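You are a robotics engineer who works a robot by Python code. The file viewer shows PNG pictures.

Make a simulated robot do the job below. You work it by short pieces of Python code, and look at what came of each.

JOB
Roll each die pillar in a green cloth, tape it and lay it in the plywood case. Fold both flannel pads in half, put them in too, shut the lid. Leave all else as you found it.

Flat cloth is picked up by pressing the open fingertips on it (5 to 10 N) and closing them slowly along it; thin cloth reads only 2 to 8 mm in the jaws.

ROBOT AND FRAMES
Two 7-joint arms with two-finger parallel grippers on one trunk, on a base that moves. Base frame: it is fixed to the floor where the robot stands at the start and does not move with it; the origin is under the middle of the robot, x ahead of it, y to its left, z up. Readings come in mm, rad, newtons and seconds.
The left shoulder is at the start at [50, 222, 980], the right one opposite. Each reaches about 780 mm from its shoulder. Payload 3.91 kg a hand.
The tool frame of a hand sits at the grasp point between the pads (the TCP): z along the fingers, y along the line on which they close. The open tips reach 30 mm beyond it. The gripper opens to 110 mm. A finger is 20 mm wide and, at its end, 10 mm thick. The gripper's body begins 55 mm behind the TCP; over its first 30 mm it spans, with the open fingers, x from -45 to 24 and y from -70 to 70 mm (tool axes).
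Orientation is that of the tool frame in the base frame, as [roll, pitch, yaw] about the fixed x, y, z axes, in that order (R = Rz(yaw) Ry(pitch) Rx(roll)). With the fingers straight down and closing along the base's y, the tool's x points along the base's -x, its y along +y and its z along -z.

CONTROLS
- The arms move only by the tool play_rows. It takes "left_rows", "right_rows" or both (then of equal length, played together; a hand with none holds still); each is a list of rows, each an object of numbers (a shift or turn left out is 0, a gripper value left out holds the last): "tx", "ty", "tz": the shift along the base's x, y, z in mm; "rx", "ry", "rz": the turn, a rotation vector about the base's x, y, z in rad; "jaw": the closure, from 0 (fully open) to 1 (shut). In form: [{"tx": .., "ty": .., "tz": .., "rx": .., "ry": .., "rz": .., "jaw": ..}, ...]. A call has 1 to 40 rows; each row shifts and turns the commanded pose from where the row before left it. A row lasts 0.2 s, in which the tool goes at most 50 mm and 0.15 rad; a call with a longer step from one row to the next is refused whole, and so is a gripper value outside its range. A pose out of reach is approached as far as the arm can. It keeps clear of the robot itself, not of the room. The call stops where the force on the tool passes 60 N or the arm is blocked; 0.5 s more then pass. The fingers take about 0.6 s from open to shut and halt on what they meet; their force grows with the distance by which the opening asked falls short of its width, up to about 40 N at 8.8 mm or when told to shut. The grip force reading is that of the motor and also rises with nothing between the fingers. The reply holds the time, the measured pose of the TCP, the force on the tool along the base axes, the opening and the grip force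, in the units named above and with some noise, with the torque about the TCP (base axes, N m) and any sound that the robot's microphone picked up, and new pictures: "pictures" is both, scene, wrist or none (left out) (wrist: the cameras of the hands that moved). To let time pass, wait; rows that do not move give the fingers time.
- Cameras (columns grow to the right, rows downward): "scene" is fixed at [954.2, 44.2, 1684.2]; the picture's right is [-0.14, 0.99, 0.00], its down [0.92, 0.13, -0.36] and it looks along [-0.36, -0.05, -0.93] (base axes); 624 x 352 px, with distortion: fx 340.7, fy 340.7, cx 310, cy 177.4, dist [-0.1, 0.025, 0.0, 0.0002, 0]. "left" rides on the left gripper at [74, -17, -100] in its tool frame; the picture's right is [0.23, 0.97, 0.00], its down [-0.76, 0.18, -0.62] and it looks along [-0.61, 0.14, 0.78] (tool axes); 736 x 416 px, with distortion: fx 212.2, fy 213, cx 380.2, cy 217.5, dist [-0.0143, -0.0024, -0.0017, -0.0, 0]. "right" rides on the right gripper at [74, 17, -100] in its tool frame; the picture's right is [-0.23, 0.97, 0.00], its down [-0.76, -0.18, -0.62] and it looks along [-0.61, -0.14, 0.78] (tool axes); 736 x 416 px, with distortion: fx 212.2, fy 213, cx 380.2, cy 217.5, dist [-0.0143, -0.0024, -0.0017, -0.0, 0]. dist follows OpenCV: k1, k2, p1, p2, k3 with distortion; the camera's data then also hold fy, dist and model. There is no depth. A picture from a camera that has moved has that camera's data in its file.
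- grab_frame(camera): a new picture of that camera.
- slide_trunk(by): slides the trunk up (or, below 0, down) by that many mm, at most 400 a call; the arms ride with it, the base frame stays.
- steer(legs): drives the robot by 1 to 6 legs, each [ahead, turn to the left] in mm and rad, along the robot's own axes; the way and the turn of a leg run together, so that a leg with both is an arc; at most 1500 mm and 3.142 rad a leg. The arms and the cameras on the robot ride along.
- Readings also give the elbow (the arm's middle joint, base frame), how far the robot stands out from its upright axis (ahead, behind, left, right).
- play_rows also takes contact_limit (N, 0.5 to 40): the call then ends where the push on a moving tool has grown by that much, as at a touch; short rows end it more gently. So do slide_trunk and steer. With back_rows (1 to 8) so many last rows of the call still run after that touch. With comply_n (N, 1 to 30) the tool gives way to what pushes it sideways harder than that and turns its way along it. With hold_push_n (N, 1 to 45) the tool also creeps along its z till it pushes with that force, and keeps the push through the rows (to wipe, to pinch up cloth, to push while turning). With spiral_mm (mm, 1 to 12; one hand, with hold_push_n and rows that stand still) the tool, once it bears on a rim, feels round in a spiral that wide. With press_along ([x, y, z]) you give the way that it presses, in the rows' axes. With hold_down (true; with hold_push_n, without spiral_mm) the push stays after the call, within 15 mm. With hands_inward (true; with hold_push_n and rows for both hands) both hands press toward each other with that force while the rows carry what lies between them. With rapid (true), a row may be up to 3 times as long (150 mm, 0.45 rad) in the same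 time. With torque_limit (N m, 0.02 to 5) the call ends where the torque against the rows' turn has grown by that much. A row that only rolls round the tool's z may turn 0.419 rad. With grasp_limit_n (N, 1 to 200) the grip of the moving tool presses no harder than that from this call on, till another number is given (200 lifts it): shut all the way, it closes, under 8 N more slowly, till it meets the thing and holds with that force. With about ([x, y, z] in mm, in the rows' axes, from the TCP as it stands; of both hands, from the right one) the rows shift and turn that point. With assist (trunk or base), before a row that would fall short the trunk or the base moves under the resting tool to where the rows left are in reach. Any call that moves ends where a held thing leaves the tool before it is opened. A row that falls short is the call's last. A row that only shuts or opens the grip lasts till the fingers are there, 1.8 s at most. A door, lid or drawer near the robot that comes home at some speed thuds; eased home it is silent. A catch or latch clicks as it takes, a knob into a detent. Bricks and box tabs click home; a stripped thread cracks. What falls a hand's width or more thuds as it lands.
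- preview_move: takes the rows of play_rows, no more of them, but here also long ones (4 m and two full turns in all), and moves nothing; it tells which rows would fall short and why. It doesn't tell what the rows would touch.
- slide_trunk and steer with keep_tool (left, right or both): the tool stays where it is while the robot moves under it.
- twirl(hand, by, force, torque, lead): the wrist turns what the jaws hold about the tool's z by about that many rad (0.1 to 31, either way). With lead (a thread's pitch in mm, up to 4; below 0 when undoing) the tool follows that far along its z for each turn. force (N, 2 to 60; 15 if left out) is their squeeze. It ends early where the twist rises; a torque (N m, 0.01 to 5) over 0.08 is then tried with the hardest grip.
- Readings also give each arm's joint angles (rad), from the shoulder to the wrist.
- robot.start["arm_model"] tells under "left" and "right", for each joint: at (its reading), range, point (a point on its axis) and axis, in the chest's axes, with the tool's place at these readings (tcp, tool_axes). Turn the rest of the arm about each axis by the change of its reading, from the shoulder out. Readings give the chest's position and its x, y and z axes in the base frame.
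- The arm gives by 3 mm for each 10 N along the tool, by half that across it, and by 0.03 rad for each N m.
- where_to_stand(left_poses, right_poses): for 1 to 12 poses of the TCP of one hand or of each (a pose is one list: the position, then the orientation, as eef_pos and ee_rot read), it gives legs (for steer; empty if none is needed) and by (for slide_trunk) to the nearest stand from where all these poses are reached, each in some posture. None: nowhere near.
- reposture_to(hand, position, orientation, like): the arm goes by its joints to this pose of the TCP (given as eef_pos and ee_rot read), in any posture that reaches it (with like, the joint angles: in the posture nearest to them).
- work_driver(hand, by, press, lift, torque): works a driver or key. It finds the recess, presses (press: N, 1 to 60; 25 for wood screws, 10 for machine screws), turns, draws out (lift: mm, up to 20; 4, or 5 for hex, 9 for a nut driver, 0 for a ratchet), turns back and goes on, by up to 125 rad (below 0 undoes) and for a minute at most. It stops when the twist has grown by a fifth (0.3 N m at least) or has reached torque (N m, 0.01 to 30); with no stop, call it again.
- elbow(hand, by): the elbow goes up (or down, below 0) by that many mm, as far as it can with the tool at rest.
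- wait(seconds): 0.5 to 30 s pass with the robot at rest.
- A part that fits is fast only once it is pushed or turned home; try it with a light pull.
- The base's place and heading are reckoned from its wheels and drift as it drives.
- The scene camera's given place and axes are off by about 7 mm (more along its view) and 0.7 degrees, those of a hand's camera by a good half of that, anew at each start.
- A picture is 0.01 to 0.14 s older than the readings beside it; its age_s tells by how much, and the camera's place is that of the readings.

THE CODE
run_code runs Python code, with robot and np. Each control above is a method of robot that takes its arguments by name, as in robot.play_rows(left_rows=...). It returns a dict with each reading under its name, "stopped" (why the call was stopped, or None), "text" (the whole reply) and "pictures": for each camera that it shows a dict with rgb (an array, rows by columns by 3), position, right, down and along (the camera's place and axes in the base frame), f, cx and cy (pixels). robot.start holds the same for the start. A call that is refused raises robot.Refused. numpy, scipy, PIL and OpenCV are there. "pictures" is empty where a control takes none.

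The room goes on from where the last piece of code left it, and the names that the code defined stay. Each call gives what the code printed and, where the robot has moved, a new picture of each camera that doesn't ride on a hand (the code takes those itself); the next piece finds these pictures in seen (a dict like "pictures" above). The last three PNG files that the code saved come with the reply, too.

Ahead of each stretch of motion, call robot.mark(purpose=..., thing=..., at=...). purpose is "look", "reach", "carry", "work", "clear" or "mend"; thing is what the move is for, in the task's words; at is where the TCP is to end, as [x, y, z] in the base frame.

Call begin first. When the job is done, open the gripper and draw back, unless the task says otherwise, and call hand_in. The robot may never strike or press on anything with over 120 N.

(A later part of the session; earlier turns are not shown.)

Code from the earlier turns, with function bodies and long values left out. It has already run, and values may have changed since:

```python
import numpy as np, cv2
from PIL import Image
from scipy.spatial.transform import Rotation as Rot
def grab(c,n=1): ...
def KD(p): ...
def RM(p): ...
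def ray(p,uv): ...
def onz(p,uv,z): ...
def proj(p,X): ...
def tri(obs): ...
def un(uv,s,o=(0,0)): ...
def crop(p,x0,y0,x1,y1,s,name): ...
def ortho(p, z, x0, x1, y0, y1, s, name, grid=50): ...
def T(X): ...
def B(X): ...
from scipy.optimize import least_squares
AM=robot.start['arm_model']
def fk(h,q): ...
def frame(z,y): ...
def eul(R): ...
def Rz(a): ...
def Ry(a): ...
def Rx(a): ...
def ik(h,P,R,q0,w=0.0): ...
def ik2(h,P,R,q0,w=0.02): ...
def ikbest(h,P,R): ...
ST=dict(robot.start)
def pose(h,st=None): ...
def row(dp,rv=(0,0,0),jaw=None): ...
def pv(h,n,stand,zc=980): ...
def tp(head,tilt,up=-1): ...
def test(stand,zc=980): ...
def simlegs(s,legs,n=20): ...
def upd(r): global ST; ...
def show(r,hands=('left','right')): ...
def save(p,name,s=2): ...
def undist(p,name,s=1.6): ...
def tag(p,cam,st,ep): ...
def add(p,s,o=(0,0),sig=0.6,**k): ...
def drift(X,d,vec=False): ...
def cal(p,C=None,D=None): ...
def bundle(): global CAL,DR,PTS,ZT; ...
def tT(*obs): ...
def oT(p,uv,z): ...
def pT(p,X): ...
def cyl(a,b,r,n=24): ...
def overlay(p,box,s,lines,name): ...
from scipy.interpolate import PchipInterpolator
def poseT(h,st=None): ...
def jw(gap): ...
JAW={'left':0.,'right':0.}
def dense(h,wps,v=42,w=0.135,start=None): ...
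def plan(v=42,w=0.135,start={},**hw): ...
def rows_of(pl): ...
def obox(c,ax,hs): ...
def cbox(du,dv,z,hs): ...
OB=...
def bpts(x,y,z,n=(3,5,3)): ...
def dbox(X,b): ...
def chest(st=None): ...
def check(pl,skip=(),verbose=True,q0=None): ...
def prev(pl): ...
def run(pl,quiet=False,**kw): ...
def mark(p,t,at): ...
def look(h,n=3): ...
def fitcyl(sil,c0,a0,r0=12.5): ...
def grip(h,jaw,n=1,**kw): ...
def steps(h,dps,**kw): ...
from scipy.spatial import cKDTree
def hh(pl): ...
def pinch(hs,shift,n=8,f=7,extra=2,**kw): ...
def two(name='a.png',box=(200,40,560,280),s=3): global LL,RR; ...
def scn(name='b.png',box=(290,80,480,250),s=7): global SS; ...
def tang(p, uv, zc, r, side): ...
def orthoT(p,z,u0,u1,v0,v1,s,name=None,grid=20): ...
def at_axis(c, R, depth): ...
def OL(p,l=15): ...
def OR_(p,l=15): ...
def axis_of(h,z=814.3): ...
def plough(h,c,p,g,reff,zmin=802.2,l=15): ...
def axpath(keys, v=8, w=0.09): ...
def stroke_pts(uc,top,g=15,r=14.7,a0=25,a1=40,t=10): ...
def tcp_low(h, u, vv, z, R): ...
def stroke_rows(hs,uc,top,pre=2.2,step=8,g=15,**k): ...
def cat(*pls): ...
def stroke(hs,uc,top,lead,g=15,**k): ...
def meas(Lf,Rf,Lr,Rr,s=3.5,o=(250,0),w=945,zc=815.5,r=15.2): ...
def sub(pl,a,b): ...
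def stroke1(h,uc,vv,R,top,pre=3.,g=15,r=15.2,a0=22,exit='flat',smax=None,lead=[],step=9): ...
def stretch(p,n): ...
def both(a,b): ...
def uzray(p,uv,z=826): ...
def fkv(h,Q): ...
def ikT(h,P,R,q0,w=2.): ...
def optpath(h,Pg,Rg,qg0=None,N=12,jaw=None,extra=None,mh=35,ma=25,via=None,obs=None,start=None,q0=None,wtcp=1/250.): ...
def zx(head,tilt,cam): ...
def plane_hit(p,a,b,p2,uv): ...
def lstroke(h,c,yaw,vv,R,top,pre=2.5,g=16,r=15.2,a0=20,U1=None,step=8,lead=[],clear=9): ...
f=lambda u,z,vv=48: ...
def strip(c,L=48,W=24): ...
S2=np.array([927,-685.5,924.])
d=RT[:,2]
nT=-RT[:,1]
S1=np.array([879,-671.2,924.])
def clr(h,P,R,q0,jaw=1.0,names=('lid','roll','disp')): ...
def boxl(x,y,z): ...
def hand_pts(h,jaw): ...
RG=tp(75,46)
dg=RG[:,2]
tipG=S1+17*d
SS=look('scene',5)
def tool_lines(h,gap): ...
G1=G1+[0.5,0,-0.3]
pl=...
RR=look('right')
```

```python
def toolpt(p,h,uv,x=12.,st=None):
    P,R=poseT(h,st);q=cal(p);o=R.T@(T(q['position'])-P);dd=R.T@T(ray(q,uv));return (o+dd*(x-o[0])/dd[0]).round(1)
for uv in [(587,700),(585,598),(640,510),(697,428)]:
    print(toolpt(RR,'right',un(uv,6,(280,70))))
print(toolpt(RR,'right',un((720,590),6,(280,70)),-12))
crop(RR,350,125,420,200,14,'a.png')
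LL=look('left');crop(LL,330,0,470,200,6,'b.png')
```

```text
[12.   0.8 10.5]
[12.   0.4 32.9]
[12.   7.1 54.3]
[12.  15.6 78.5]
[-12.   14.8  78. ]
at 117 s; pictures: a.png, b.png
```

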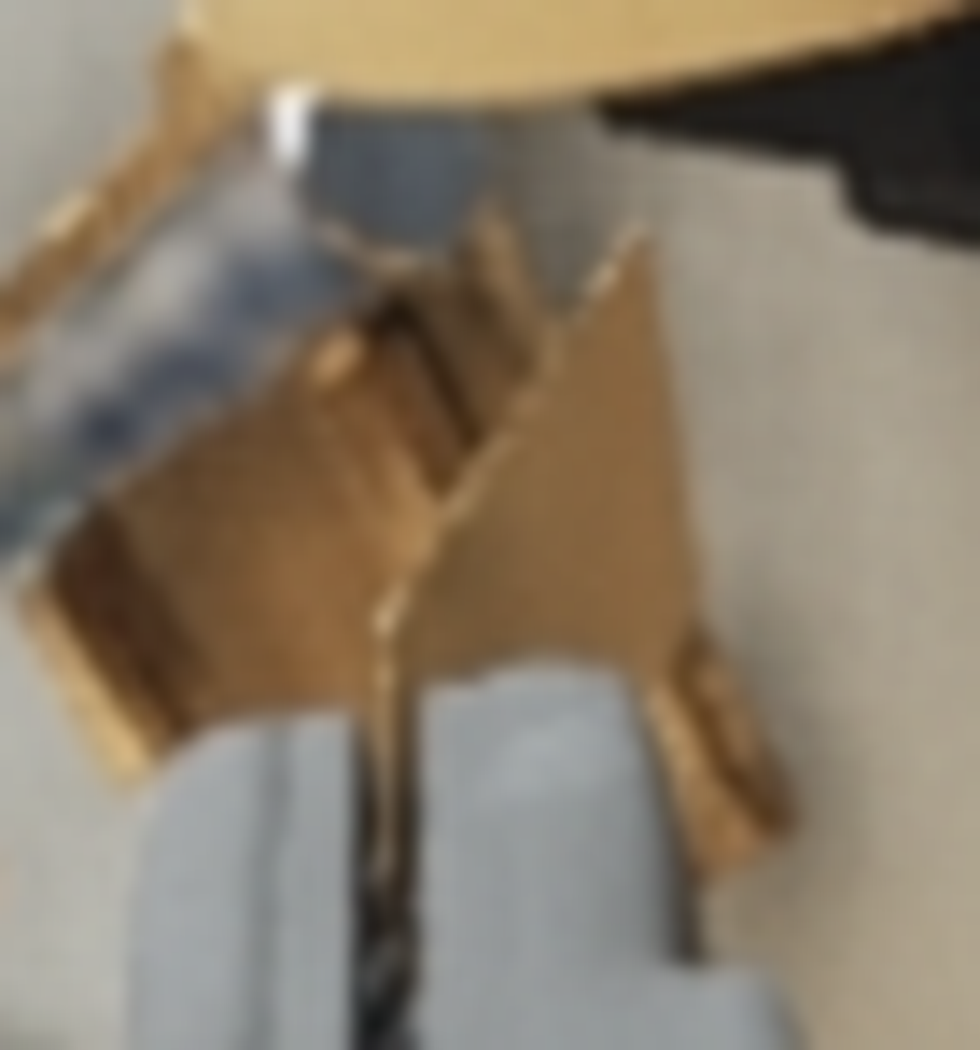

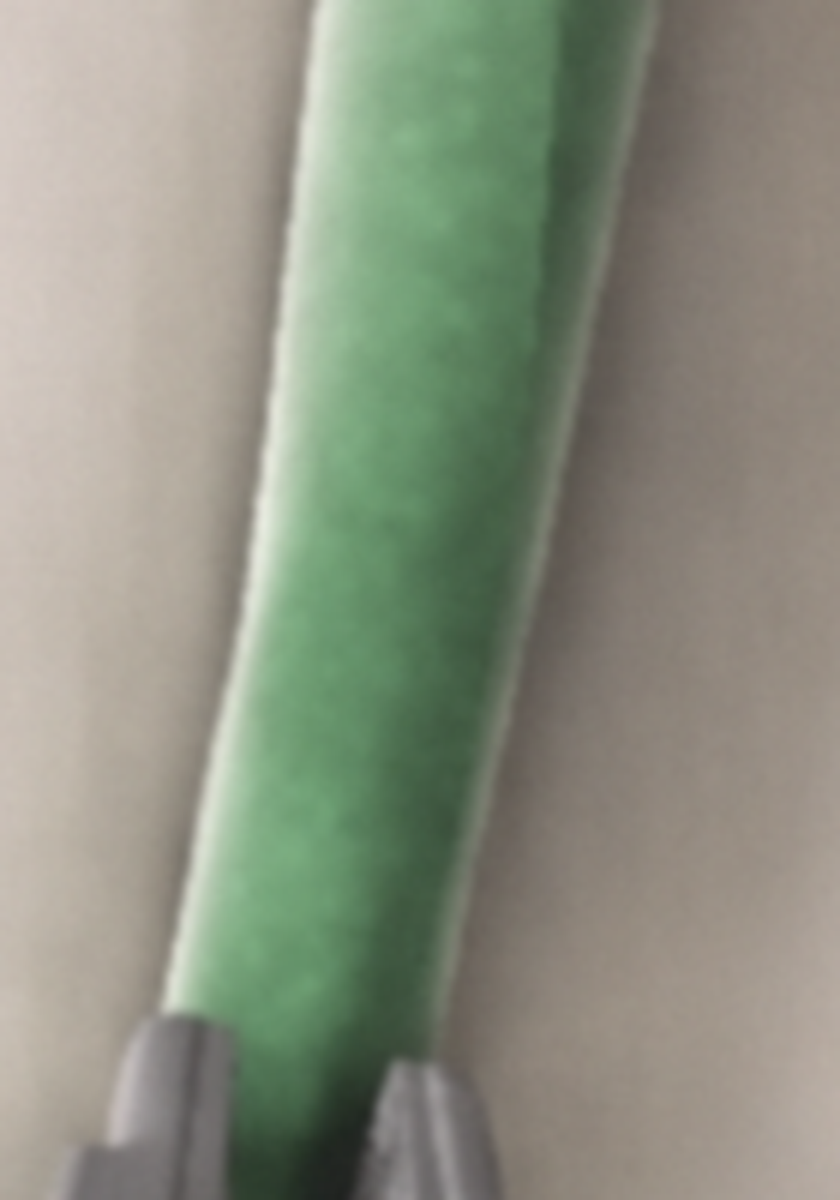

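```python
TAPE=np.array([[x,y,z] for x in (-12,12) for y,z in ((.4,33),(7,54),(15.5,79))])
def tapeclr(pl):
    P,R,J=pl['right'];o={}
    for i in range(len(P)):
        X=TAPE@R[i].T+P[i]
        for n,b in OB.items():
            dd=dbox(X,b).min()
            if dd<o.get(n,(1e9,))[0]: o[n]=(round(dd),i)
    print('tape',{k:v for k,v in o.items() if v[0]<50})
RC=np.array([724,-141,816.]);HD=-14
def tpose(k,tl,hd=None,c=None,off=0):  # k=(along normal, z) of the kink point
    hd=HD if hd is None else hd;c=RC if c is None else c
    R=tp(hd,tl);K=c+Rz(HD)@[k[0],off,0];K[2]=k[1];return K-33*R[:,2],R
for hd in (-14,-8,0):
  for tl in (35,40,45):
    for k in ((-40,890),(-31,832),(-26,812)):
        P,R=tpose(k,tl,hd);q,e=ikT('right',P,R,[1.3,0.3,-1.5,1.6,-.3,1.0,0.5]);c,Rch=chest();pts=fk('right',q)[2]@Rch.T+c
        X=hand_pts('right',1)@R.T+P;PL,RL_=poseT('left');XL=hand_pts('left',JAW['left'])@RL_.T+PL
        print(hd,tl,k,round(e,1),q.round(2),pts[3].round(0),pts[5].round(0),'hh',round(cKDTree(XL).query(X)[0].min()),'zmin',X[:,2].min().round(0))
print(robot.start['arm_model']['right'])
```

```text
-14 35 (-40, 890) 9.9 [ 1.82 -0.35 -1.61  1.49  0.99 -1.96  0.47] [ 597. -374. 1047.] [ 511. -100. 1020.] hh 50 zmin 881.0
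-14 35 (-31, 832) 8.1 [ 1.63 -0.35 -1.67  1.48  0.82 -1.96  0.48] [ 604. -373.  994.] [ 519. -100.  962.] hh 32 zmin 823.0
-14 35 (-26, 812) 6.1 [ 1.55 -0.35 -1.69  1.46  0.74 -1.96  0.47] [ 605. -373.  973.] [523. -98. 941.] hh 33 zmin 803.0
-14 40 (-40, 890) 4.6 [ 1.81 -0.35 -1.57  1.44  1.04 -1.95  0.44] [ 597. -374. 1045.] [ 520.  -96. 1034.] hh 49 zmin 884.0
-14 40 (-31, 832) 2.3 [ 1.61 -0.35 -1.62  1.44  0.85 -1.96  0.44] [ 605. -373.  990.] [529. -95. 976.] hh 30 zmin 826.0
-14 40 (-26, 812) 0.5 [ 1.54 -0.35 -1.63  1.42  0.77 -1.96  0.42] [ 605. -373.  970.] [533. -94. 955.] hh 33 zmin 806.0
-14 45 (-40, 890) 0.1 [ 1.92 -0.35 -1.62  1.39  1.23 -1.84  0.45] [ 589. -375. 1072.] [ 532.  -93. 1048.] hh 49 zmin 885.0
-14 45 (-31, 832) 0.1 [ 1.78 -0.35 -1.71  1.41  1.13 -1.79  0.5 ] [ 599. -374. 1035.] [541. -95. 990.] hh 27 zmin 827.0
-14 45 (-26, 812) 0.1 [ 1.73 -0.35 -1.73  1.41  1.07 -1.78  0.5 ] [ 603. -375. 1019.] [546. -97. 970.] hh 33 zmin 807.0
-8 35 (-40, 890) 0.1 [ 1.96 -0.35 -1.71  1.53  1.12 -1.81  0.5 ] [ 586. -376. 1080.] [ 504. -106. 1018.] hh 57 zmin 881.0
-8 35 (-31, 832) 0.1 [ 1.77 -0.35 -1.77  1.53  0.95 -1.82  0.53] [ 600. -374. 1030.] [ 513. -108.  960.] hh 32 zmin 823.0
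-8 35 (-26, 812) 0.1 [ 1.72 -0.35 -1.81  1.52  0.91 -1.81  0.54] [ 603. -375. 1015.] [ 518. -109.  940.] hh 33 zmin 803.0
-8 40 (-40, 890) 0.1 [ 1.99 -0.33 -1.7   1.51  1.22 -1.75  0.47] [ 585. -382. 1091.] [ 516. -108. 1033.] hh 56 zmin 884.0
-8 40 (-31, 832) 0.1 [ 1.85 -0.34 -1.79  1.52  1.1  -1.73  0.53] [ 598. -379. 1051.] [ 525. -110.  975.] hh 32 zmin 826.0
-8 40 (-26, 812) 0.1 [ 1.78 -0.33 -1.81  1.51  1.04 -1.72  0.53] [ 603. -379. 1033.] [ 530. -111.  955.] hh 33 zmin 806.0
-8 45 (-40, 890) 0.1 [ 1.99 -0.3  -1.67  1.48  1.28 -1.73  0.42] [ 589. -388. 1091.] [ 529. -109. 1048.] hh 52 zmin 885.0
-8 45 (-31, 832) 0.1 [ 1.86 -0.31 -1.76  1.5   1.18 -1.68  0.49] [ 600. -385. 1056.] [ 538. -112.  990.] hh 31 zmin 827.0
-8 45 (-26, 812) 0.1 [ 1.81 -0.31 -1.79  1.5   1.13 -1.67  0.49] [ 604. -386. 1041.] [ 543. -113.  970.] hh 33 zmin 807.0
0 35 (-40, 890) 42.0 [ 1.32 -0.24 -1.26  1.68 -2.81  1.96  2.95] [ 613. -404.  915.] [ 531. -148. 1018.] hh 60 zmin 881.0
0 35 (-31, 832) 0.1 [ 1.92 -0.31 -1.87  1.66  1.04 -1.63  0.56] [ 596. -386. 1070.] [ 511. -133.  960.] hh 32 zmin 823.0
0 35 (-26, 812) 0.1 [ 1.84 -0.3  -1.89  1.65  0.97 -1.64  0.56] [ 603. -387. 1049.] [ 516. -135.  940.] hh 33 zmin 803.0
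0 40 (-40, 890) 74.0 [ 2.76 -0.35 -2.26  1.62 -0.82  0.75  2.95] [ 448. -396. 1230.] [ 566. -170. 1094.] hh 60 zmin 884.0
0 40 (-31, 832) 0.1 [ 1.95 -0.29 -1.85  1.64  1.13 -1.57  0.52] [ 597. -393. 1078.] [ 523. -133.  975.] hh 32 zmin 826.0
0 40 (-26, 812) 0.1 [ 1.89 -0.29 -1.88  1.63  1.07 -1.56  0.53] [ 602. -393. 1062.] [ 528. -135.  955.] hh 33 zmin 806.0
0 45 (-40, 890) 60.6 [ 2.73 -0.35 -2.26  1.59 -0.8   0.79  2.95] [ 456. -395. 1226.] [ 571. -165. 1094.] hh 56 zmin 885.0
0 45 (-31, 832) 0.1 [ 1.95 -0.26 -1.82  1.61  1.2  -1.53  0.45] [ 600. -400. 1080.] [ 536. -133.  990.] hh 31 zmin 827.0
0 45 (-26, 812) 0.1 [ 1.9  -0.26 -1.85  1.6   1.16 -1.52  0.47] [ 605. -399. 1066.] [ 541. -135.  970.] hh 33 zmin 807.0
{'at': [2.40768, 0.60249, -1.84289, 1.69629, -0.87284, 1.71095, -2.09038], 'range': [[-1.15192, 2.96706], [-0.40143, 2.56563], [-2.56563, 2.56563], [0.03491, 2.51327], [-2.86234, 2.86234], [-2.00713, 2.00713], [-3.00197, 3.00197]], 'point': [[50.0, -157.8, 0.0], [50.0, -222.2, 0.0], [99.3, -272.8, 54.6], [225.5, -375.0, 186.6], [283.2, -305.1, 212.8], [379.5, -137.1, 241.6], [379.7, -136.7, 186.6]], 'axis': [[0.0, -1.0, 0.0], [0.7426, 0.0, -0.6698], [0.5519, -0.5666, 0.6119], [-0.6132, 0.2214, 0.7582], [0.4916, 0.8583, 0.1469], [-0.8678, 0.4969, 0.0006], [0.0032, 0.0067, -1.0]], 'slides': [False, False, False, False, False, False, False], 'tcp': [380.1, -135.8, 51.6], 'tool_axes': [[-1.0, 0.0005, -0.0032], [0.0004, 1.0, 0.0067], [0.0032, 0.0067, -1.0]]}
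at 117 s; pictures: none, as the robot has not moved
```

```python
PP,RP=tpose((-34,885),38,-7)
print(PP)
W=[([862,-735,985],tp(66,40)),([800,-805,985],tp(50,44)),([700,-790,1000],tp(22,52)),([660,-620,1005],tp(8,52)),([660,-400,1000],tp(0,48)),([662,-250,965],tp(-4,42)),(PP,RP,None,30)]
pl=plan(v=44,w=.135,right=W)
q=check(pl);tapeclr(pl);hh(pl);prev(pl)
```

```text
[ 665.2  -129.61  905.32]
right rows 29 ikerr 93.2 q [ 2.72 -0.35 -2.27  1.57 -0.81  0.82  2.95] elbow [ 458. -395. 1224.] {('lid', 'hand'): (8, 1), ('lid', 'arm'): (21, 0), ('roll', 'hand'): (39, 0)}
tape {'lid': (26, 21), 'back': (32, 21), 'wl': (32, 21), 'wr': (36, 11), 'table': (44, 29), 'disp': (47, 0), 'roll': (3, 0)}
hand-hand [511. 530. 565. 597. 633. 656. 656. 655. 654. 650. 638. 608. 566. 519. 477. 439. 401. 363. 325. 288. 252. 214. 177. 145. 120. 102.  86.  70.  61.  52.]
right hand would fall short: row 19, 20, 21, 22, 23, 24, 25, 26, 27, 28, 29 (row 19: joint 1, 7 at its end (1 is at the shoulder); short by 28.0 mm and 0.017 rad; another posture of the arm reaches the last pose; with assist the robot looks for a place from which the rows are in reach)
at 117 s; pictures: scene
```

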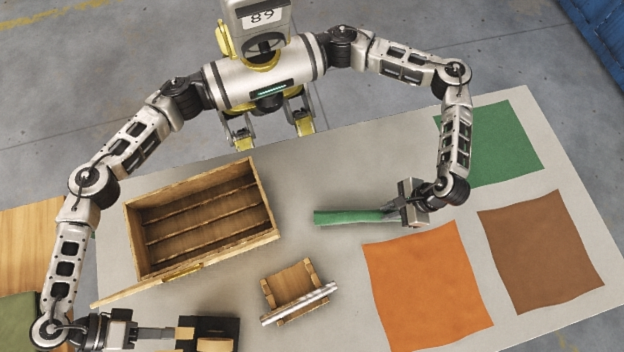

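```python
def fkT(h,q):
    c,Rch=chest();o=fk(h,q);return Rch@o[0]+c,Rch@o[1],o[2]@Rch.T+c
q0=np.array(ST['right_joint angles']);print(fkT('right',q0)[0],poseT('right')[0])
qq=q0
for P,R in [w[:2] for w in W[:4]]:
    qq,e=ikT('right',P,R,qq);print(P,qq.round(2),e,fkT('right',qq)[2][[3,5]].round(0).tolist())
qc,e=ikT('right',PP,RP,[1.95,-.31,-1.72,1.53,1.15,-1.75,.5]);print(qc.round(2),e)
```

```text
[ 884.65 -649.6   967.57] [ 884.46 -649.9   967.5 ]
[862, -735, 985] [ 1.95  0.91 -1.92  0.37 -0.56  1.73  0.13] 0.05034874197291452 [[558.0, -726.0, 1047.0], [803.0, -868.0, 1107.0]]
[800, -805, 985] [ 2.21  1.31 -1.92  0.88 -0.88  1.55  0.46] 0.05916428932046654 [[461.0, -797.0, 1031.0], [712.0, -910.0, 1117.0]]
[700, -790, 1000] [ 2.34  1.7  -1.64  1.64 -1.42  1.64  1.31] 0.048002021916745165 [[370.0, -823.0, 965.0], [592.0, -834.0, 1150.0]]
[660, -620, 1005] [ 2.38  1.59 -1.61  2.26 -1.5   1.64  2.23] 0.03561047827695237 [[394.0, -820.0, 990.0], [544.0, -636.0, 1155.0]]
[ 1.96 -0.32 -1.71  1.53  1.16 -1.76  0.47] 0.0008131785738267879
at 117 s; pictures: none, as the robot has not moved
```

```python
from scipy.interpolate import CubicSpline
def jplan(h,qs,jaw=None,v=44,w=.135,s=None):
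    qs=np.array(qs,float)
    if s is None: s=np.r_[0,np.cumsum(np.linalg.norm(np.diff(qs,axis=0),axis=1))]
    f=PchipInterpolator(s,qs);tt=np.linspace(0,s[-1],240);Q=f(tt)
    F=[fkT(h,q) for q in Q];P=np.array([a[0] for a in F]);R=np.array([a[1] for a in F]);Rr=Rot.from_matrix(R)
    c=np.r_[0,np.cumsum(np.maximum(np.linalg.norm(np.diff(P,axis=0),axis=1)/v,(Rr[1:]*Rr[:-1].inv()).magnitude()/w))]
    n=int(np.ceil(c[-1]))+1;g=np.ones(n);g[0]=g[-1]=.5;x=np.r_[0,np.cumsum(g)]/g.sum()*c[-1]
    Q=f(np.interp(x,c,tt));F=[fkT(h,q) for q in Q]
    J=np.full(len(Q),JAW[h]) if jaw is None else np.linspace(JAW[h],jaw,len(Q))
    return {h:(np.array([a[0] for a in F]),Rot.from_matrix(np.array([a[1] for a in F])).as_matrix(),J)},Q
def jcheck(h,pl,Q,extra=None):
    P,R,J=pl[h];mins={}
    for i in range(len(P)):
        pts=fkT(h,Q[i])[2];arm=np.vstack([np.linspace(pts[1],pts[3],8),np.linspace(pts[3],pts[5],12)])
        X=hand_pts(h,J[i]);X=(X if extra is None else np.vstack([X,extra]))@R[i].T+P[i]
        for n,b in OB.items():
            for part,dd in (('hand',dbox(X,b).min()),('arm',dbox(arm,b).min()-52)):
                if dd<mins.get((n,part),(1e9,))[0]: mins[(n,part)]=(round(dd),i)
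    print(len(P)-1,{k:v for k,v in mins.items() if v[0]<50})
q1=ikT('right',[866,-735,990],tp(68,40),q0)[0];q2=ikT('right',[800,-800,1000],tp(54,40),q1)[0]
q3=ikT('right',[700,-730,1020],tp(52,32),q2)[0]
print(q1.round(2),q2.round(2),q3.round(2))
for qm in ([2.3,1.1,-2.1,1.9,0.1,0.0,0.46],[2.4,0.9,-2.2,1.9,0.1,0.0,0.46]):
    pl,Q=jplan('right',[q0,q1,q2,q3,qm,qc]);jcheck('right',pl,Q,TAPE)
    for i in range(0,len(Q),2): print(i,pl['right'][0][i].round(0),pl['right'][1][i][:,2].round(2),Q[i].round(2),fkT('right',Q[i])[2][3].round(0))
```

```text
[ 1.91  0.8  -1.91  0.14 -0.54  1.84  0.05] [ 2.19  1.28 -1.9   0.8  -0.8   1.6   0.38] [ 2.3   1.73 -1.69  1.58 -0.91  1.48  0.82]
28 {('lid', 'hand'): (-6, 11), ('lid', 'arm'): (20, 0), ('table', 'hand'): (44, 28), ('disp', 'hand'): (47, 0), ('roll', 'hand'): (3, 0)}
0 [ 885. -650.  968.] [ 0.23  0.75 -0.62] [ 1.91  0.9  -1.88  0.62 -0.51  1.57  0.18] [ 564. -722. 1041.]
2 [ 875. -711.  986.] [ 0.28  0.72 -0.63] [ 1.91  0.81 -1.91  0.25 -0.52  1.77  0.08] [ 579. -703. 1046.]
4 [ 832. -785. 1003.] [ 0.39  0.64 -0.66] [ 2.08  1.06 -1.91  0.49 -0.7   1.7   0.22] [ 522. -757. 1053.]
6 [ 755. -781. 1000.] [ 0.47  0.65 -0.59] [ 2.25  1.51 -1.82  1.16 -0.86  1.55  0.6 ] [ 415. -816. 1000.]
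8 [ 701. -722. 1022.] [ 0.52  0.67 -0.53] [ 2.3   1.73 -1.69  1.61 -0.91  1.46  0.82] [ 364. -823.  960.]
10 [ 724. -641. 1045.] [ 0.49  0.78 -0.39] [ 2.3   1.65 -1.77  1.73 -0.76  1.2   0.75] [ 383. -822.  974.]
12 [ 747. -560. 1071.] [ 0.45  0.87 -0.2 ] [ 2.3   1.52 -1.89  1.81 -0.53  0.89  0.65] [ 412. -817.  997.]
14 [ 783. -483. 1091.] [ 0.49  0.87 -0.01] [ 2.3   1.34 -2.02  1.87 -0.23  0.47  0.53] [ 452. -801. 1031.]
16 [ 827. -430. 1093.] [0.65 0.76 0.03] [ 2.3   1.12 -2.1   1.9   0.08  0.04  0.46] [ 493. -771. 1069.]
18 [ 858. -380. 1087.] [ 0.8   0.59 -0.03] [ 2.28  0.88 -2.09  1.89  0.33 -0.36  0.46] [ 533. -724. 1105.]
20 [ 868. -322. 1049.] [ 0.9   0.4  -0.18] [ 2.23  0.61 -2.05  1.84  0.57 -0.74  0.46] [ 572. -655. 1128.]
22 [ 842. -258.  997.] [ 0.91  0.21 -0.35] [ 2.15  0.31 -1.97  1.77  0.78 -1.1   0.46] [ 601. -571. 1132.]
24 [ 790. -202.  955.] [ 0.88  0.07 -0.46] [ 2.08  0.06 -1.88  1.69  0.94 -1.38  0.47] [ 610. -494. 1119.]
26 [ 723. -156.  922.] [ 0.83 -0.03 -0.56] [ 2.01 -0.16 -1.79  1.6   1.07 -1.61  0.47] [ 603. -427. 1100.]
28 [ 665. -130.  905.] [ 0.78 -0.1  -0.62] [ 1.96 -0.32 -1.71  1.53  1.16 -1.76  0.47] [ 590. -384. 1083.]
28 {('lid', 'hand'): (-6, 14), ('lid', 'arm'): (20, 0), ('back', 'hand'): (49, 6), ('wr', 'hand'): (49, 6), ('table', 'hand'): (44, 28), ('disp', 'hand'): (47, 0), ('roll', 'hand'): (3, 0)}
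0 [ 885. -650.  968.] [ 0.23  0.75 -0.62] [ 1.91  0.9  -1.88  0.62 -0.51  1.57  0.18] [ 564. -722. 1041.]
2 [ 875. -711.  986.] [ 0.28  0.72 -0.63] [ 1.91  0.81 -1.91  0.26 -0.52  1.77  0.08] [ 578. -703. 1046.]
4 [ 833. -784. 1003.] [ 0.39  0.64 -0.66] [ 2.07  1.05 -1.91  0.48 -0.7   1.7   0.22] [ 524. -755. 1053.]
6 [ 757. -782.  997.] [ 0.46  0.65 -0.6 ] [ 2.24  1.5  -1.82  1.14 -0.86  1.55  0.59] [ 417. -815. 1001.]
8 [ 700. -727. 1022.] [ 0.52  0.67 -0.53] [ 2.3   1.73 -1.69  1.59 -0.91  1.47  0.82] [ 364. -823.  959.]
10 [ 721. -647. 1050.] [ 0.5   0.76 -0.42] [ 2.34  1.64 -1.77  1.72 -0.8   1.25  0.76] [ 385. -822.  976.]
12 [ 739. -565. 1074.] [ 0.43  0.85 -0.3 ] [ 2.36  1.51 -1.89  1.79 -0.62  1.    0.68] [ 414. -816. 1003.]
14 [ 757. -482. 1090.] [ 0.39  0.91 -0.17] [ 2.38  1.33 -2.02  1.84 -0.4   0.7   0.59] [ 449. -800. 1038.]
16 [ 788. -401. 1091.] [ 0.47  0.88 -0.09] [ 2.4   1.08 -2.16  1.89 -0.1   0.3   0.49] [ 490. -766. 1085.]
18 [ 822. -336. 1088.] [ 0.65  0.75 -0.08] [ 2.4   0.81 -2.2   1.9   0.19 -0.14  0.46] [ 527. -710. 1131.]
20 [ 841. -286. 1065.] [ 0.81  0.57 -0.14] [ 2.35  0.55 -2.16  1.87  0.44 -0.54  0.46] [ 558. -644. 1156.]
22 [ 834. -237. 1019.] [ 0.9   0.35 -0.25] [ 2.26  0.29 -2.08  1.8   0.67 -0.92  0.46] [ 584. -567. 1157.]
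24 [ 790. -188.  966.] [ 0.91  0.15 -0.39] [ 2.15  0.03 -1.96  1.71  0.89 -1.28  0.46] [ 599. -487. 1136.]
26 [ 724. -150.  926.] [ 0.85 -0.   -0.52] [ 2.04 -0.18 -1.82  1.61  1.05 -1.57  0.47] [ 598. -424. 1107.]
28 [ 665. -130.  905.] [ 0.78 -0.1  -0.62] [ 1.96 -0.32 -1.71  1.53  1.16 -1.76  0.47] [ 590. -384. 1083.]
at 117 s; pictures: none, as the robot has not moved
```

```python
from scipy.optimize import minimize
c_ch,R_ch=chest()
def fkf(h,q):
    m=AM[h];R=np.eye(3);t=np.zeros(3);pts=[]
    for i in range(7):
        p=np.array(m['point'][i]);a=np.array(m['axis'][i]);a=a/np.linalg.norm(a);pts.append(R@p+t)
        Ri=cv2.Rodrigues(a*(q[i]-m['at'][i]))[0];t=R@(p-Ri@p)+t;R=R@Ri
    return R_ch@(R@np.array(m['tcp'])+t)+c_ch,R_ch@R@np.array(m['tool_axes']).T,np.array(pts)@R_ch.T+c_ch
def jopt(h,fixed_a,mids,fixed_b,extra,jaw=1.0,N=36,margin=45):
    hp=np.vstack([hand_pts(h,jaw)[::2],extra]) if extra is not None else hand_pts(h,jaw)[::2]
    o='left' if h=='right' else 'right';Po,Ro,po=fkf(o,np.array(ST[o+'_joint angles']))
    other=np.vstack([np.linspace(po[1],po[3],6),np.linspace(po[3],po[5],6),np.linspace(po[5],Po-60*Ro[:,2],4)])
    body=np.array([c_ch+R_ch@[30,y,z] for y,z in ((-120,0),(0,0),(120,0),(0,150),(0,280))])
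    rg=np.array(AM[h]['range']);na=len(fixed_a)
    def res(x):
        qs=np.array(list(fixed_a)+list(x.reshape(-1,7))+list(fixed_b));s=np.r_[0,np.cumsum(np.linalg.norm(np.diff(qs,axis=0),axis=1))]
        Q=PchipInterpolator(s,qs)(np.linspace(s[na-1],s[len(qs)-len(fixed_b)],N));out=[];Pp=None
        for q in Q:
            P,R,pts=fkf(h,q);X=hp@R.T+P;arm=np.vstack([np.linspace(pts[3],pts[5],6)])
            for n in ('lid','front','back','wl','wr'):
                out.append(max(0,margin-dbox(X,OB[n]).min()));
            out.append(max(0,margin+52-dbox(arm,OB['lid']).min()))
            A=np.vstack([arm,X[::6]])
            out.append(max(0,175-np.linalg.norm(A[:,None]-body[None],axis=2).min()))
            out.append(max(0,125-np.linalg.norm(A[:,None]-other[None],axis=2).min()))
            if Pp is not None: out+=list(.25*(P-Pp))+list(40*cv2.Rodrigues(R@Rp.T)[0].ravel())+list(15*(q-qp))
            Pp,Rp,qp=P,R,q
        return np.array(out)
    lo=np.tile(rg[:,0]+.12,len(mids));hi=np.tile(rg[:,1]-.12,len(mids))
    s=least_squares(res,np.clip(np.ravel(mids),lo+.01,hi-.01),bounds=(lo,hi),max_nfev=18,diff_step=1e-3)
    return s.x.reshape(-1,7)
import time;t0=time.time()
q1=ikT('right',[862,-735,985],tp(68,40),q0)[0]
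M=jopt('right',[q0,q1,q2],[[2.3,1.7,-1.7,1.8,-.9,1.3,.8],[2.4,1.0,-2.1,2.3,0,0.1,.5],[2.2,.2,-1.9,2.0,.7,-1.0,.47]],[qc],TAPE)
print(time.time()-t0,M.round(2))
pl,Q=jplan('right',[q0,q1,q2,*M,qc]);jcheck('right',pl,Q,TAPE);hh(pl)
for i in range(0,len(Q),2): print(i,pl['right'][0][i].round(0),pl['right'][1][i][:,2].round(2),Q[i].round(2),fkT('right',Q[i])[2][[3,5]].round(0).tolist())
prev(pl)
```

```text
2.2107064723968506 [[ 2.34  1.89 -1.57  1.62 -0.92  1.46  0.82]
 [ 2.31  1.15 -2.05  2.31  0.03 -0.15  0.62]
 [ 2.18  0.31 -1.86  2.1   0.96 -1.17  0.39]]
30 {('lid', 'hand'): (10, 1), ('lid', 'arm'): (20, 0), ('table', 'hand'): (44, 30), ('disp', 'hand'): (47, 0), ('roll', 'hand'): (3, 0)}
hand-hand [511. 531. 569. 604. 635. 651. 654. 657. 650. 614. 572. 530. 489. 449. 410. 369. 330. 290. 255. 226. 200. 175. 152. 131. 115. 100.  93.  85.  64.  54.  52.]
0 [ 885. -650.  968.] [ 0.23  0.75 -0.62] [ 1.91  0.9  -1.88  0.62 -0.51  1.57  0.18] [[564.0, -722.0, 1041.0], [841.0, -793.0, 1085.0]]
2 [ 873. -711.  982.] [ 0.27  0.72 -0.63] [ 1.91  0.83 -1.91  0.28 -0.52  1.77  0.08] [[577.0, -706.0, 1044.0], [821.0, -849.0, 1102.0]]
4 [ 831. -783. 1001.] [ 0.39  0.64 -0.66] [ 2.08  1.07 -1.91  0.52 -0.71  1.69  0.24] [[519.0, -760.0, 1052.0], [757.0, -904.0, 1127.0]]
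6 [ 751. -806. 1004.] [ 0.52  0.65 -0.55] [ 2.26  1.53 -1.8   1.1  -0.86  1.55  0.56] [[410.0, -817.0, 996.0], [651.0, -929.0, 1109.0]]
8 [ 672. -794. 1035.] [ 0.66  0.63 -0.4 ] [ 2.33  1.85 -1.6   1.5  -0.92  1.5   0.79] [[337.0, -820.0, 935.0], [546.0, -914.0, 1111.0]]
10 [ 671. -713. 1055.] [ 0.64  0.68 -0.37] [ 2.34  1.86 -1.6   1.77 -0.89  1.35  0.81] [[335.0, -820.0, 933.0], [550.0, -842.0, 1124.0]]
12 [ 682. -629. 1070.] [ 0.56  0.78 -0.29] [ 2.34  1.79 -1.68  1.92 -0.78  1.13  0.79] [[353.0, -822.0, 948.0], [577.0, -777.0, 1125.0]]
14 [ 683. -543. 1082.] [ 0.45  0.88 -0.18] [ 2.33  1.68 -1.78  2.05 -0.64  0.88  0.76] [[377.0, -822.0, 969.0], [599.0, -709.0, 1116.0]]
16 [ 679. -456. 1088.] [ 0.35  0.94 -0.05] [ 2.33  1.52 -1.9   2.17 -0.44  0.55  0.72] [[412.0, -816.0, 998.0], [612.0, -634.0, 1097.0]]
18 [ 687. -380. 1078.] [0.39 0.92 0.04] [ 2.32  1.3  -2.02  2.28 -0.16  0.11  0.66] [[458.0, -797.0, 1039.0], [612.0, -555.0, 1071.0]]
20 [ 715. -334. 1060.] [ 0.56  0.83 -0.02] [ 2.3   1.06 -2.05  2.3   0.15 -0.29  0.59] [[503.0, -760.0, 1081.0], [608.0, -492.0, 1063.0]]
22 [ 735. -296. 1031.] [ 0.69  0.7  -0.19] [ 2.27  0.81 -2.    2.26  0.48 -0.62  0.5 ] [[543.0, -706.0, 1115.0], [603.0, -428.0, 1066.0]]
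24 [ 733. -260.  990.] [ 0.75  0.54 -0.39] [ 2.23  0.56 -1.92  2.19  0.77 -0.91  0.42] [[575.0, -641.0, 1135.0], [591.0, -362.0, 1064.0]]
26 [ 710. -222.  948.] [ 0.77  0.33 -0.54] [ 2.17  0.27 -1.85  2.08  0.98 -1.21  0.39] [[598.0, -558.0, 1140.0], [563.0, -285.0, 1051.0]]
28 [ 692. -172.  921.] [ 0.8   0.08 -0.6 ] [ 2.06 -0.06 -1.77  1.81  1.11 -1.53  0.42] [[604.0, -456.0, 1116.0], [540.0, -187.0, 1034.0]]
30 [ 665. -130.  905.] [ 0.78 -0.1  -0.62] [ 1.96 -0.32 -1.71  1.53  1.16 -1.76  0.47] [[590.0, -384.0, 1083.0], [517.0, -111.0, 1022.0]]
right hand would fall short: row 30 (row 30: the arm would meet the robot's body; short by 19.0 mm and 0.07 rad; another posture of the arm reaches the last pose; with assist the robot looks for a place from which the rows are in reach)
at 117 s; pictures: scene
```

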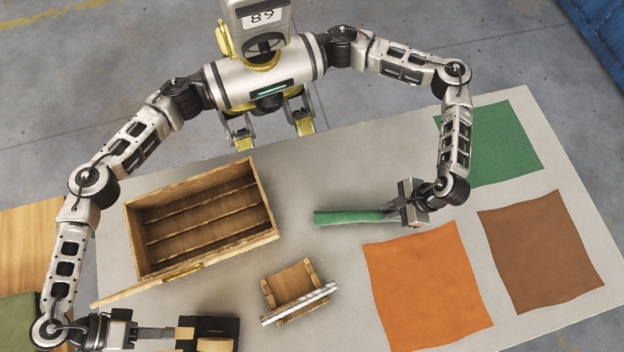

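```python
def carry(hd,off,tl=38):
    PP,RP=tpose((-34,885),tl,hd,off=off)
    qc,e=ikT('right',PP,RP,[1.96,-.2,-1.72,1.6,1.15,-1.65,.47])
    pl,Q=jplan('right',[q0,q1,q2,*M,qc]);return pl,Q
for hd,off in ((-7,-20),(-7,-35),(-3,-15),(0,0),(0,-15),(-10,-40)):
    pl,Q=carry(hd,off)
    P,R,J=pl['right'];ex=[tpose(k,38,hd,off=off) for k in ((-10,865),(-26,850),(-31,832),(-28,818))]
    pl2={'right':(np.vstack([P,[e[0] for e in ex]]),np.concatenate([R,[e[1] for e in ex]]),np.r_[J,[1]*4])}
    print(hd,off,len(P)-1,Q[-1].round(2));prev(pl2)
```

```text
-7 -20 30 [ 1.99 -0.27 -1.72  1.64  1.19 -1.76  0.52]
right hand would fall short: row 30 (row 30: the arm would meet the robot's body; short by 6.0 mm and 0.017 rad; another posture of the arm reaches the last pose; with assist the robot looks for a place from which the rows are in reach)
-7 -35 30 [ 2.   -0.23 -1.72  1.71  1.19 -1.77  0.55]
every row is in reach
-3 -15 30 [ 2.   -0.24 -1.72  1.67  1.16 -1.71  0.48]
right hand would fall short: row 30 (row 30: the arm would meet the robot's body; short by 4.0 mm and 0.017 rad; another posture of the arm reaches the last pose; with assist the robot looks for a place from which the rows are in reach)
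0 0 29 [ 1.99 -0.26 -1.73  1.64  1.14 -1.67  0.43]
right hand would fall short: row 29 (row 29: the arm would meet the robot's body; short by 4.0 mm and 0.017 rad; another posture of the arm reaches the last pose; with assist the robot looks for a place from which the rows are in reach)
0 -15 29 [ 2.   -0.22 -1.72  1.71  1.14 -1.68  0.46]
every row is in reach
-10 -40 30 [ 2.   -0.24 -1.72  1.69  1.21 -1.8   0.58]
every row is in reach
at 117 s; pictures: scene
```

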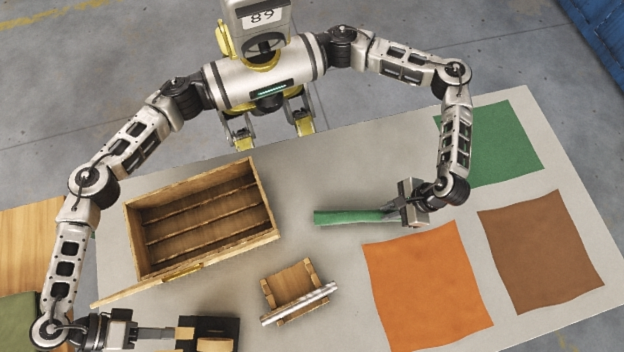

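```python
PP,RP=tpose((-16,893),38,-6,off=-20)
qc,e=ikT('right',PP,RP,[1.96,-.2,-1.72,1.6,1.15,-1.65,.47])
pl,Q=jplan('right',[q0,q1,q2,*M,qc]);check(pl);tapeclr(pl);hh(pl)
txt=robot.preview_move(**rows_of(pl))['text'];print(txt)
if 'every row' in txt:
    mark('carry','tape strip',PP)
    r=run(pl);show(r,['left'])
    two('a.png',(250,20,520,260),3);scn('b.png',(290,130,480,270),7)
```

```text
right rows 30 ikerr 0.1 q [ 2.42 -0.35 -2.03  1.63  1.57 -1.3   0.55] elbow [ 520. -385. 1179.] {('lid', 'hand'): (9, 1), ('lid', 'arm'): (20, 0), ('roll', 'hand'): (39, 0)}
tape {'lid': (40, 6), 'disp': (47, 0), 'roll': (3, 0)}
hand-hand [511. 531. 569. 603. 634. 651. 654. 657. 651. 616. 575. 533. 492. 452. 413. 373. 334. 295. 259. 230. 204. 178. 153. 131. 114. 100.  94.  90.  74.  57.  55.]
every row is in reach
stopped: None t 124.4
right T [ 678.3 -154.6  913.2] z [ 0.79 -0.08 -0.61] y [-0.61  0.07 -0.79] F [-0.1 -0.5  3.4] gap 1.4 gf 40.4 q [2.365, -0.325, -1.99, 1.639, 1.511, -1.351, 0.555] el [ 534. -391. 1171.]
  err [ 0.4 -0.8 -0.1] 0.34
stopped: None t 124.4
left T [737.6 -78.5 855.9] z [-0.12 -0.49 -0.86] y [-0.97  0.24  0.  ] F [-0.2  0.1  7.7] gap 16.1 gf 1.4 q [1.749, 0.764, -1.721, 1.386, -0.929, 1.447, -1.353] el [ 498.  133. 1018.]
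at 124 s; pictures: scene, a.png, b.png
```

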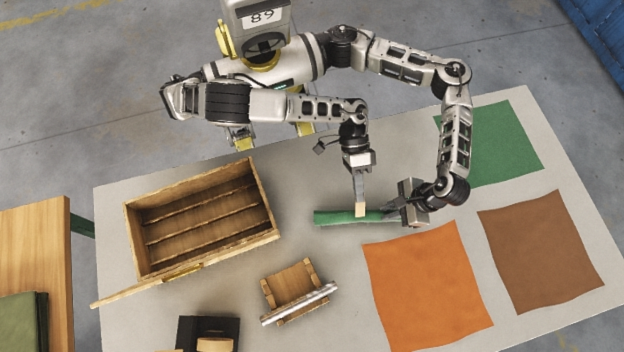

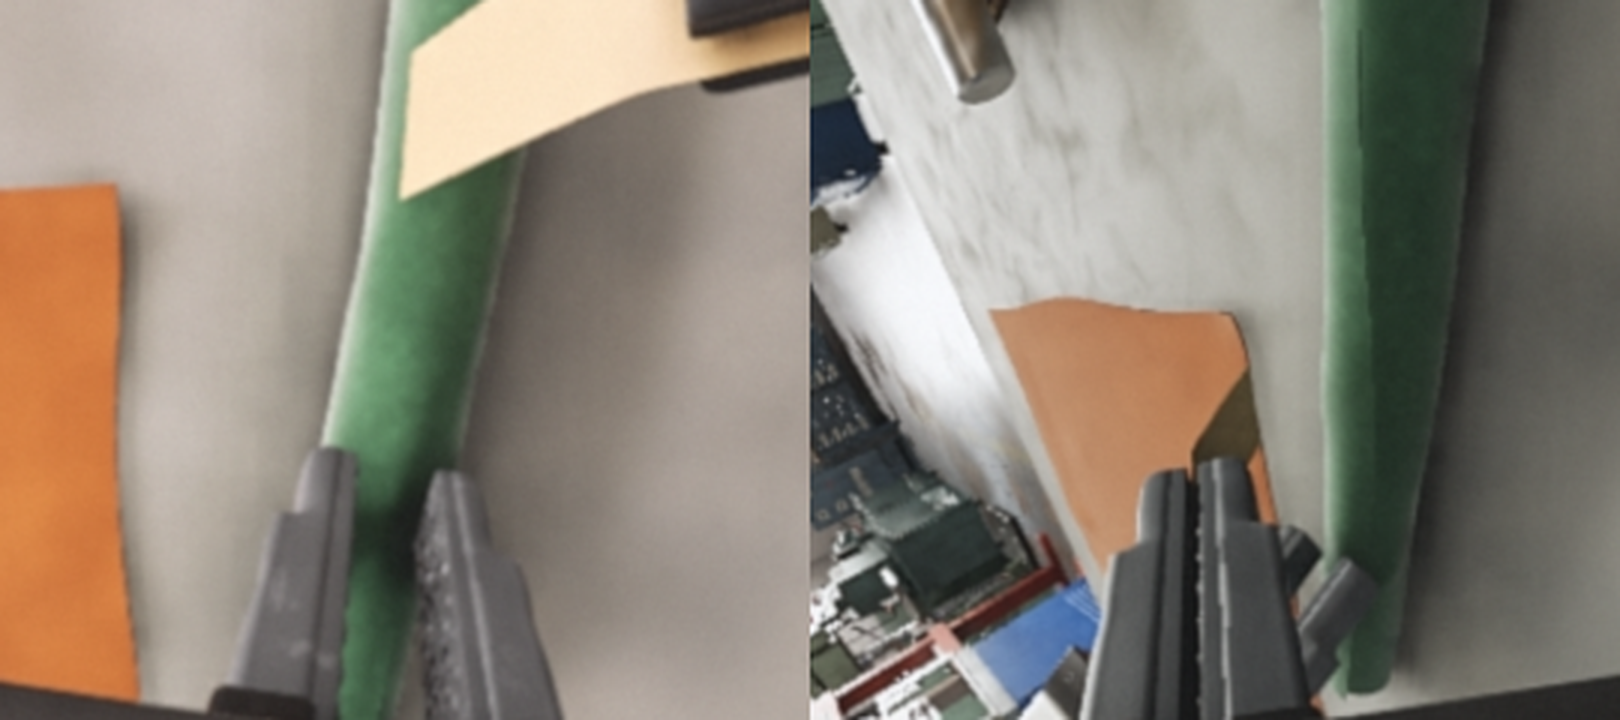

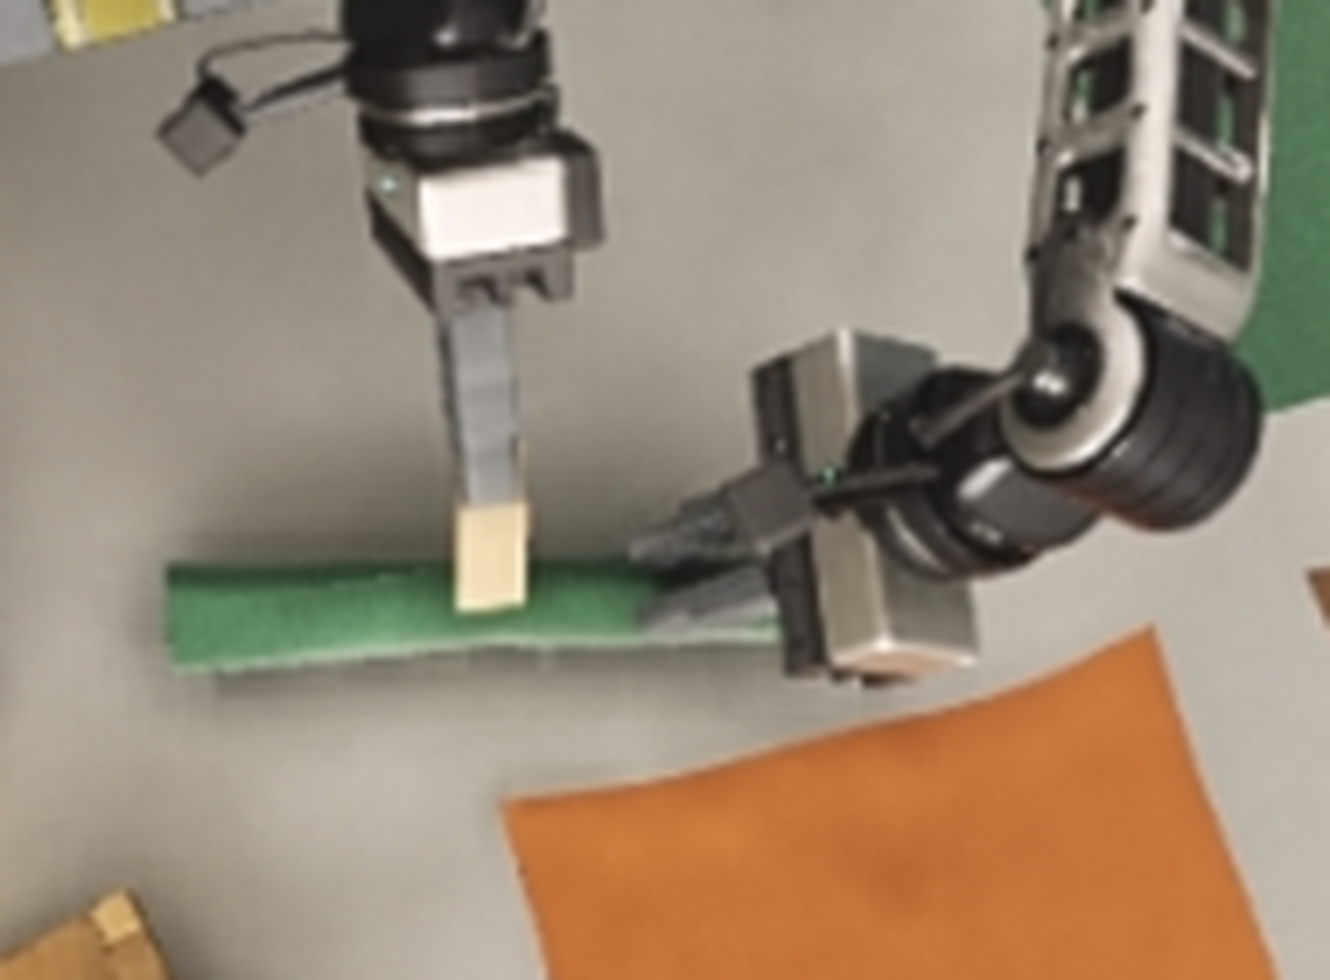

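```python
def section(p,c,hd,off,name=None):
    # rays across the roll at the given offset along it: returns camera position in section coords and a strip image
    q=cal(p);o=Rz(-hd)@(T(q['position'])-c);return o
def unroll(p,c,hd,r,offs,angs,s=4):
    A,O=np.meshgrid(np.radians(angs),offs);X=np.stack([r*np.sin(A),O,r*np.cos(A)],-1).reshape(-1,3)@Rz(hd).T+c
    uv=pT(p,X).reshape(A.shape+(2,)).astype(np.float32);return cv2.remap(p['rgb'],uv[...,0],uv[...,1],cv2.INTER_CUBIC)
def across(p,c,hd,offs,ws):
    # image on the plane through the axis, square to the camera's view
    o=Rz(-hd)@(T(cal(p)['position'])-c);a=np.arctan2(o[0],o[2]);W_,O=np.meshgrid(ws,offs)
    X=np.stack([W_*np.cos(a),O,-W_*np.sin(a)],-1).reshape(-1,3)@Rz(hd).T+c
    uv=pT(p,X).reshape(O.shape+(2,)).astype(np.float32);return cv2.remap(p['rgb'],uv[...,0],uv[...,1],cv2.INTER_CUBIC),np.degrees(a),np.hypot(o[0],o[2])
def showacross(ps,c,hd,name,o0=-140,o1=100,s=5):
    ims=[]
    for p in ps:
        im,a,D=across(p,c,hd,np.arange(o0,o1,1/s),np.arange(-35,35,1/s/1.5));print('view angle',round(a,1),'dist',round(D))
        im=np.clip((im.astype(float)/255)**.7*300-20,0,255).astype(np.uint8).copy()
        for x in range(-30,31,10): 
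            X=int((x+35)*s*1.5);cv2.line(im,(X,0),(X,14),(255,0,0),1);cv2.putText(im,str(x),(X-10,26),0,.4,(255,0,0),1)
        for y in range(o0,o1,20):
            Y=int((y-o0)*s);cv2.putText(im,str(y),(2,Y),0,.4,(255,0,0),1)
            for x in range(-30,31,10): cv2.circle(im,(int((x+35)*s*1.5),Y),1,(255,0,0),-1)
        ims.append(im)
    Image.fromarray(np.hstack(ims)).save(name)
RR=look('right',6);LL=look('left',6)
showacross([RR,LL,SS],RC,HD,'a.png')
```

```text
view angle -38.9 dist 185
view angle 5.3 dist 159
view angle 14.3 dist 911
at 124 s; pictures: a.png
```

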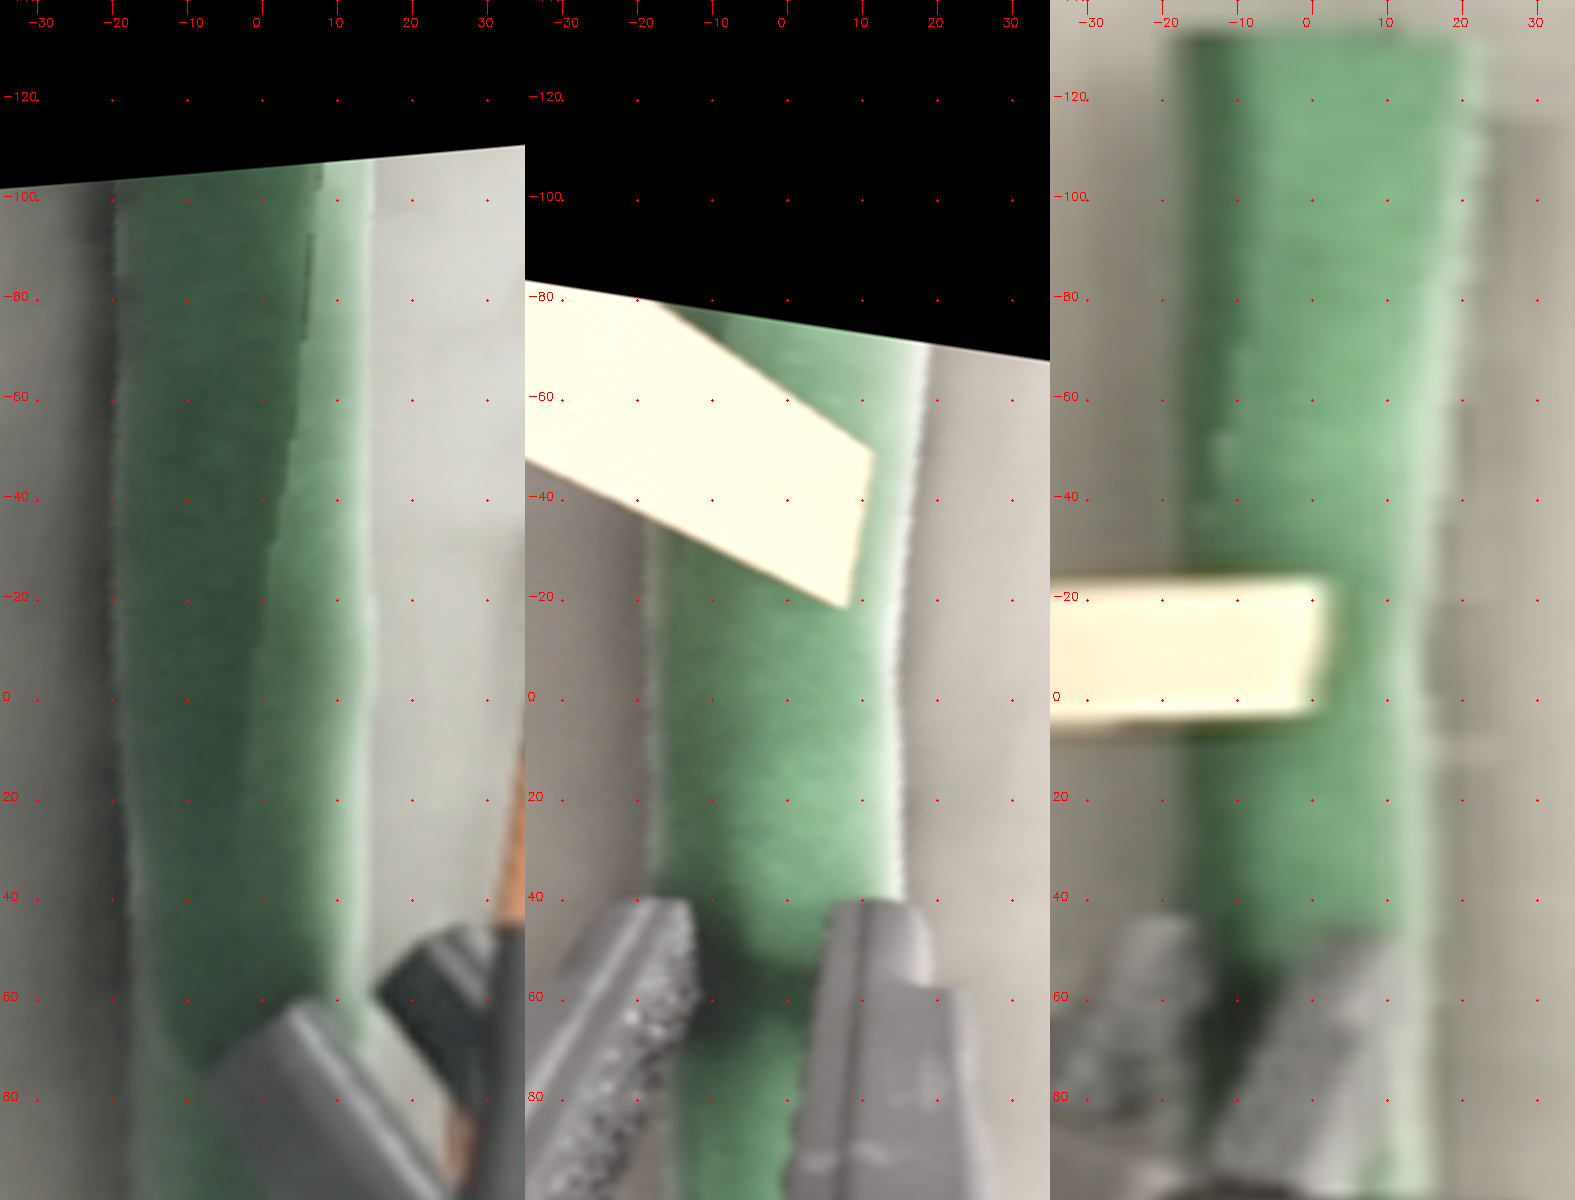

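```python
def inv(phi,phiE=62,r=17,c=(-2,815),L=48):
    f=L-r*np.radians(phiE-phi);a=np.radians(phi)
    return (c[0]+r*np.sin(a)-f*np.cos(a),c[1]+r*np.cos(a)+f*np.sin(a))
ks=[(-11,868),(-15,861),inv(42),inv(25),inv(10)]
print(np.round(ks,1))
pl=plan(v=9,right=[(*tpose(k,38,-8,off=-20),None,v_) for k,v_ in zip(ks,(14,5,6,7,7))])
check(pl);hh(pl);prev(pl)
mark('work','tape',pl['right'][0][-1])
r=run(pl)
two('a.png',(300,0,500,220),4)
```

```text
[[-11.  868. ]
 [-15.  861. ]
 [-21.9 855.8]
 [-28.4 846.1]
 [-31.1 837.4]]
right rows 9 ikerr 0.0 q [ 2.08 -0.35 -1.93  1.63  1.29 -1.56  0.66] elbow [ 575. -378. 1107.] {('table', 'hand'): (31, 9)}
hand-hand [55. 50. 44. 44. 47. 51. 54. 54. 53. 52.]
every row is in reach
stopped: None t 126.6
right T [ 663.8 -149.5  857.1] z [ 0.78 -0.11 -0.62] y [-0.61  0.09 -0.79] F [-0.9 -0.4  3.1] gap 1.4 gf 40.0 q [2.065, -0.347, -1.923, 1.63, 1.279, -1.574, 0.663] el [ 578. -379. 1104.]
  err [ 0.6 -0.2 -0.6] 0.29
at 127 s; pictures: scene, a.png
```

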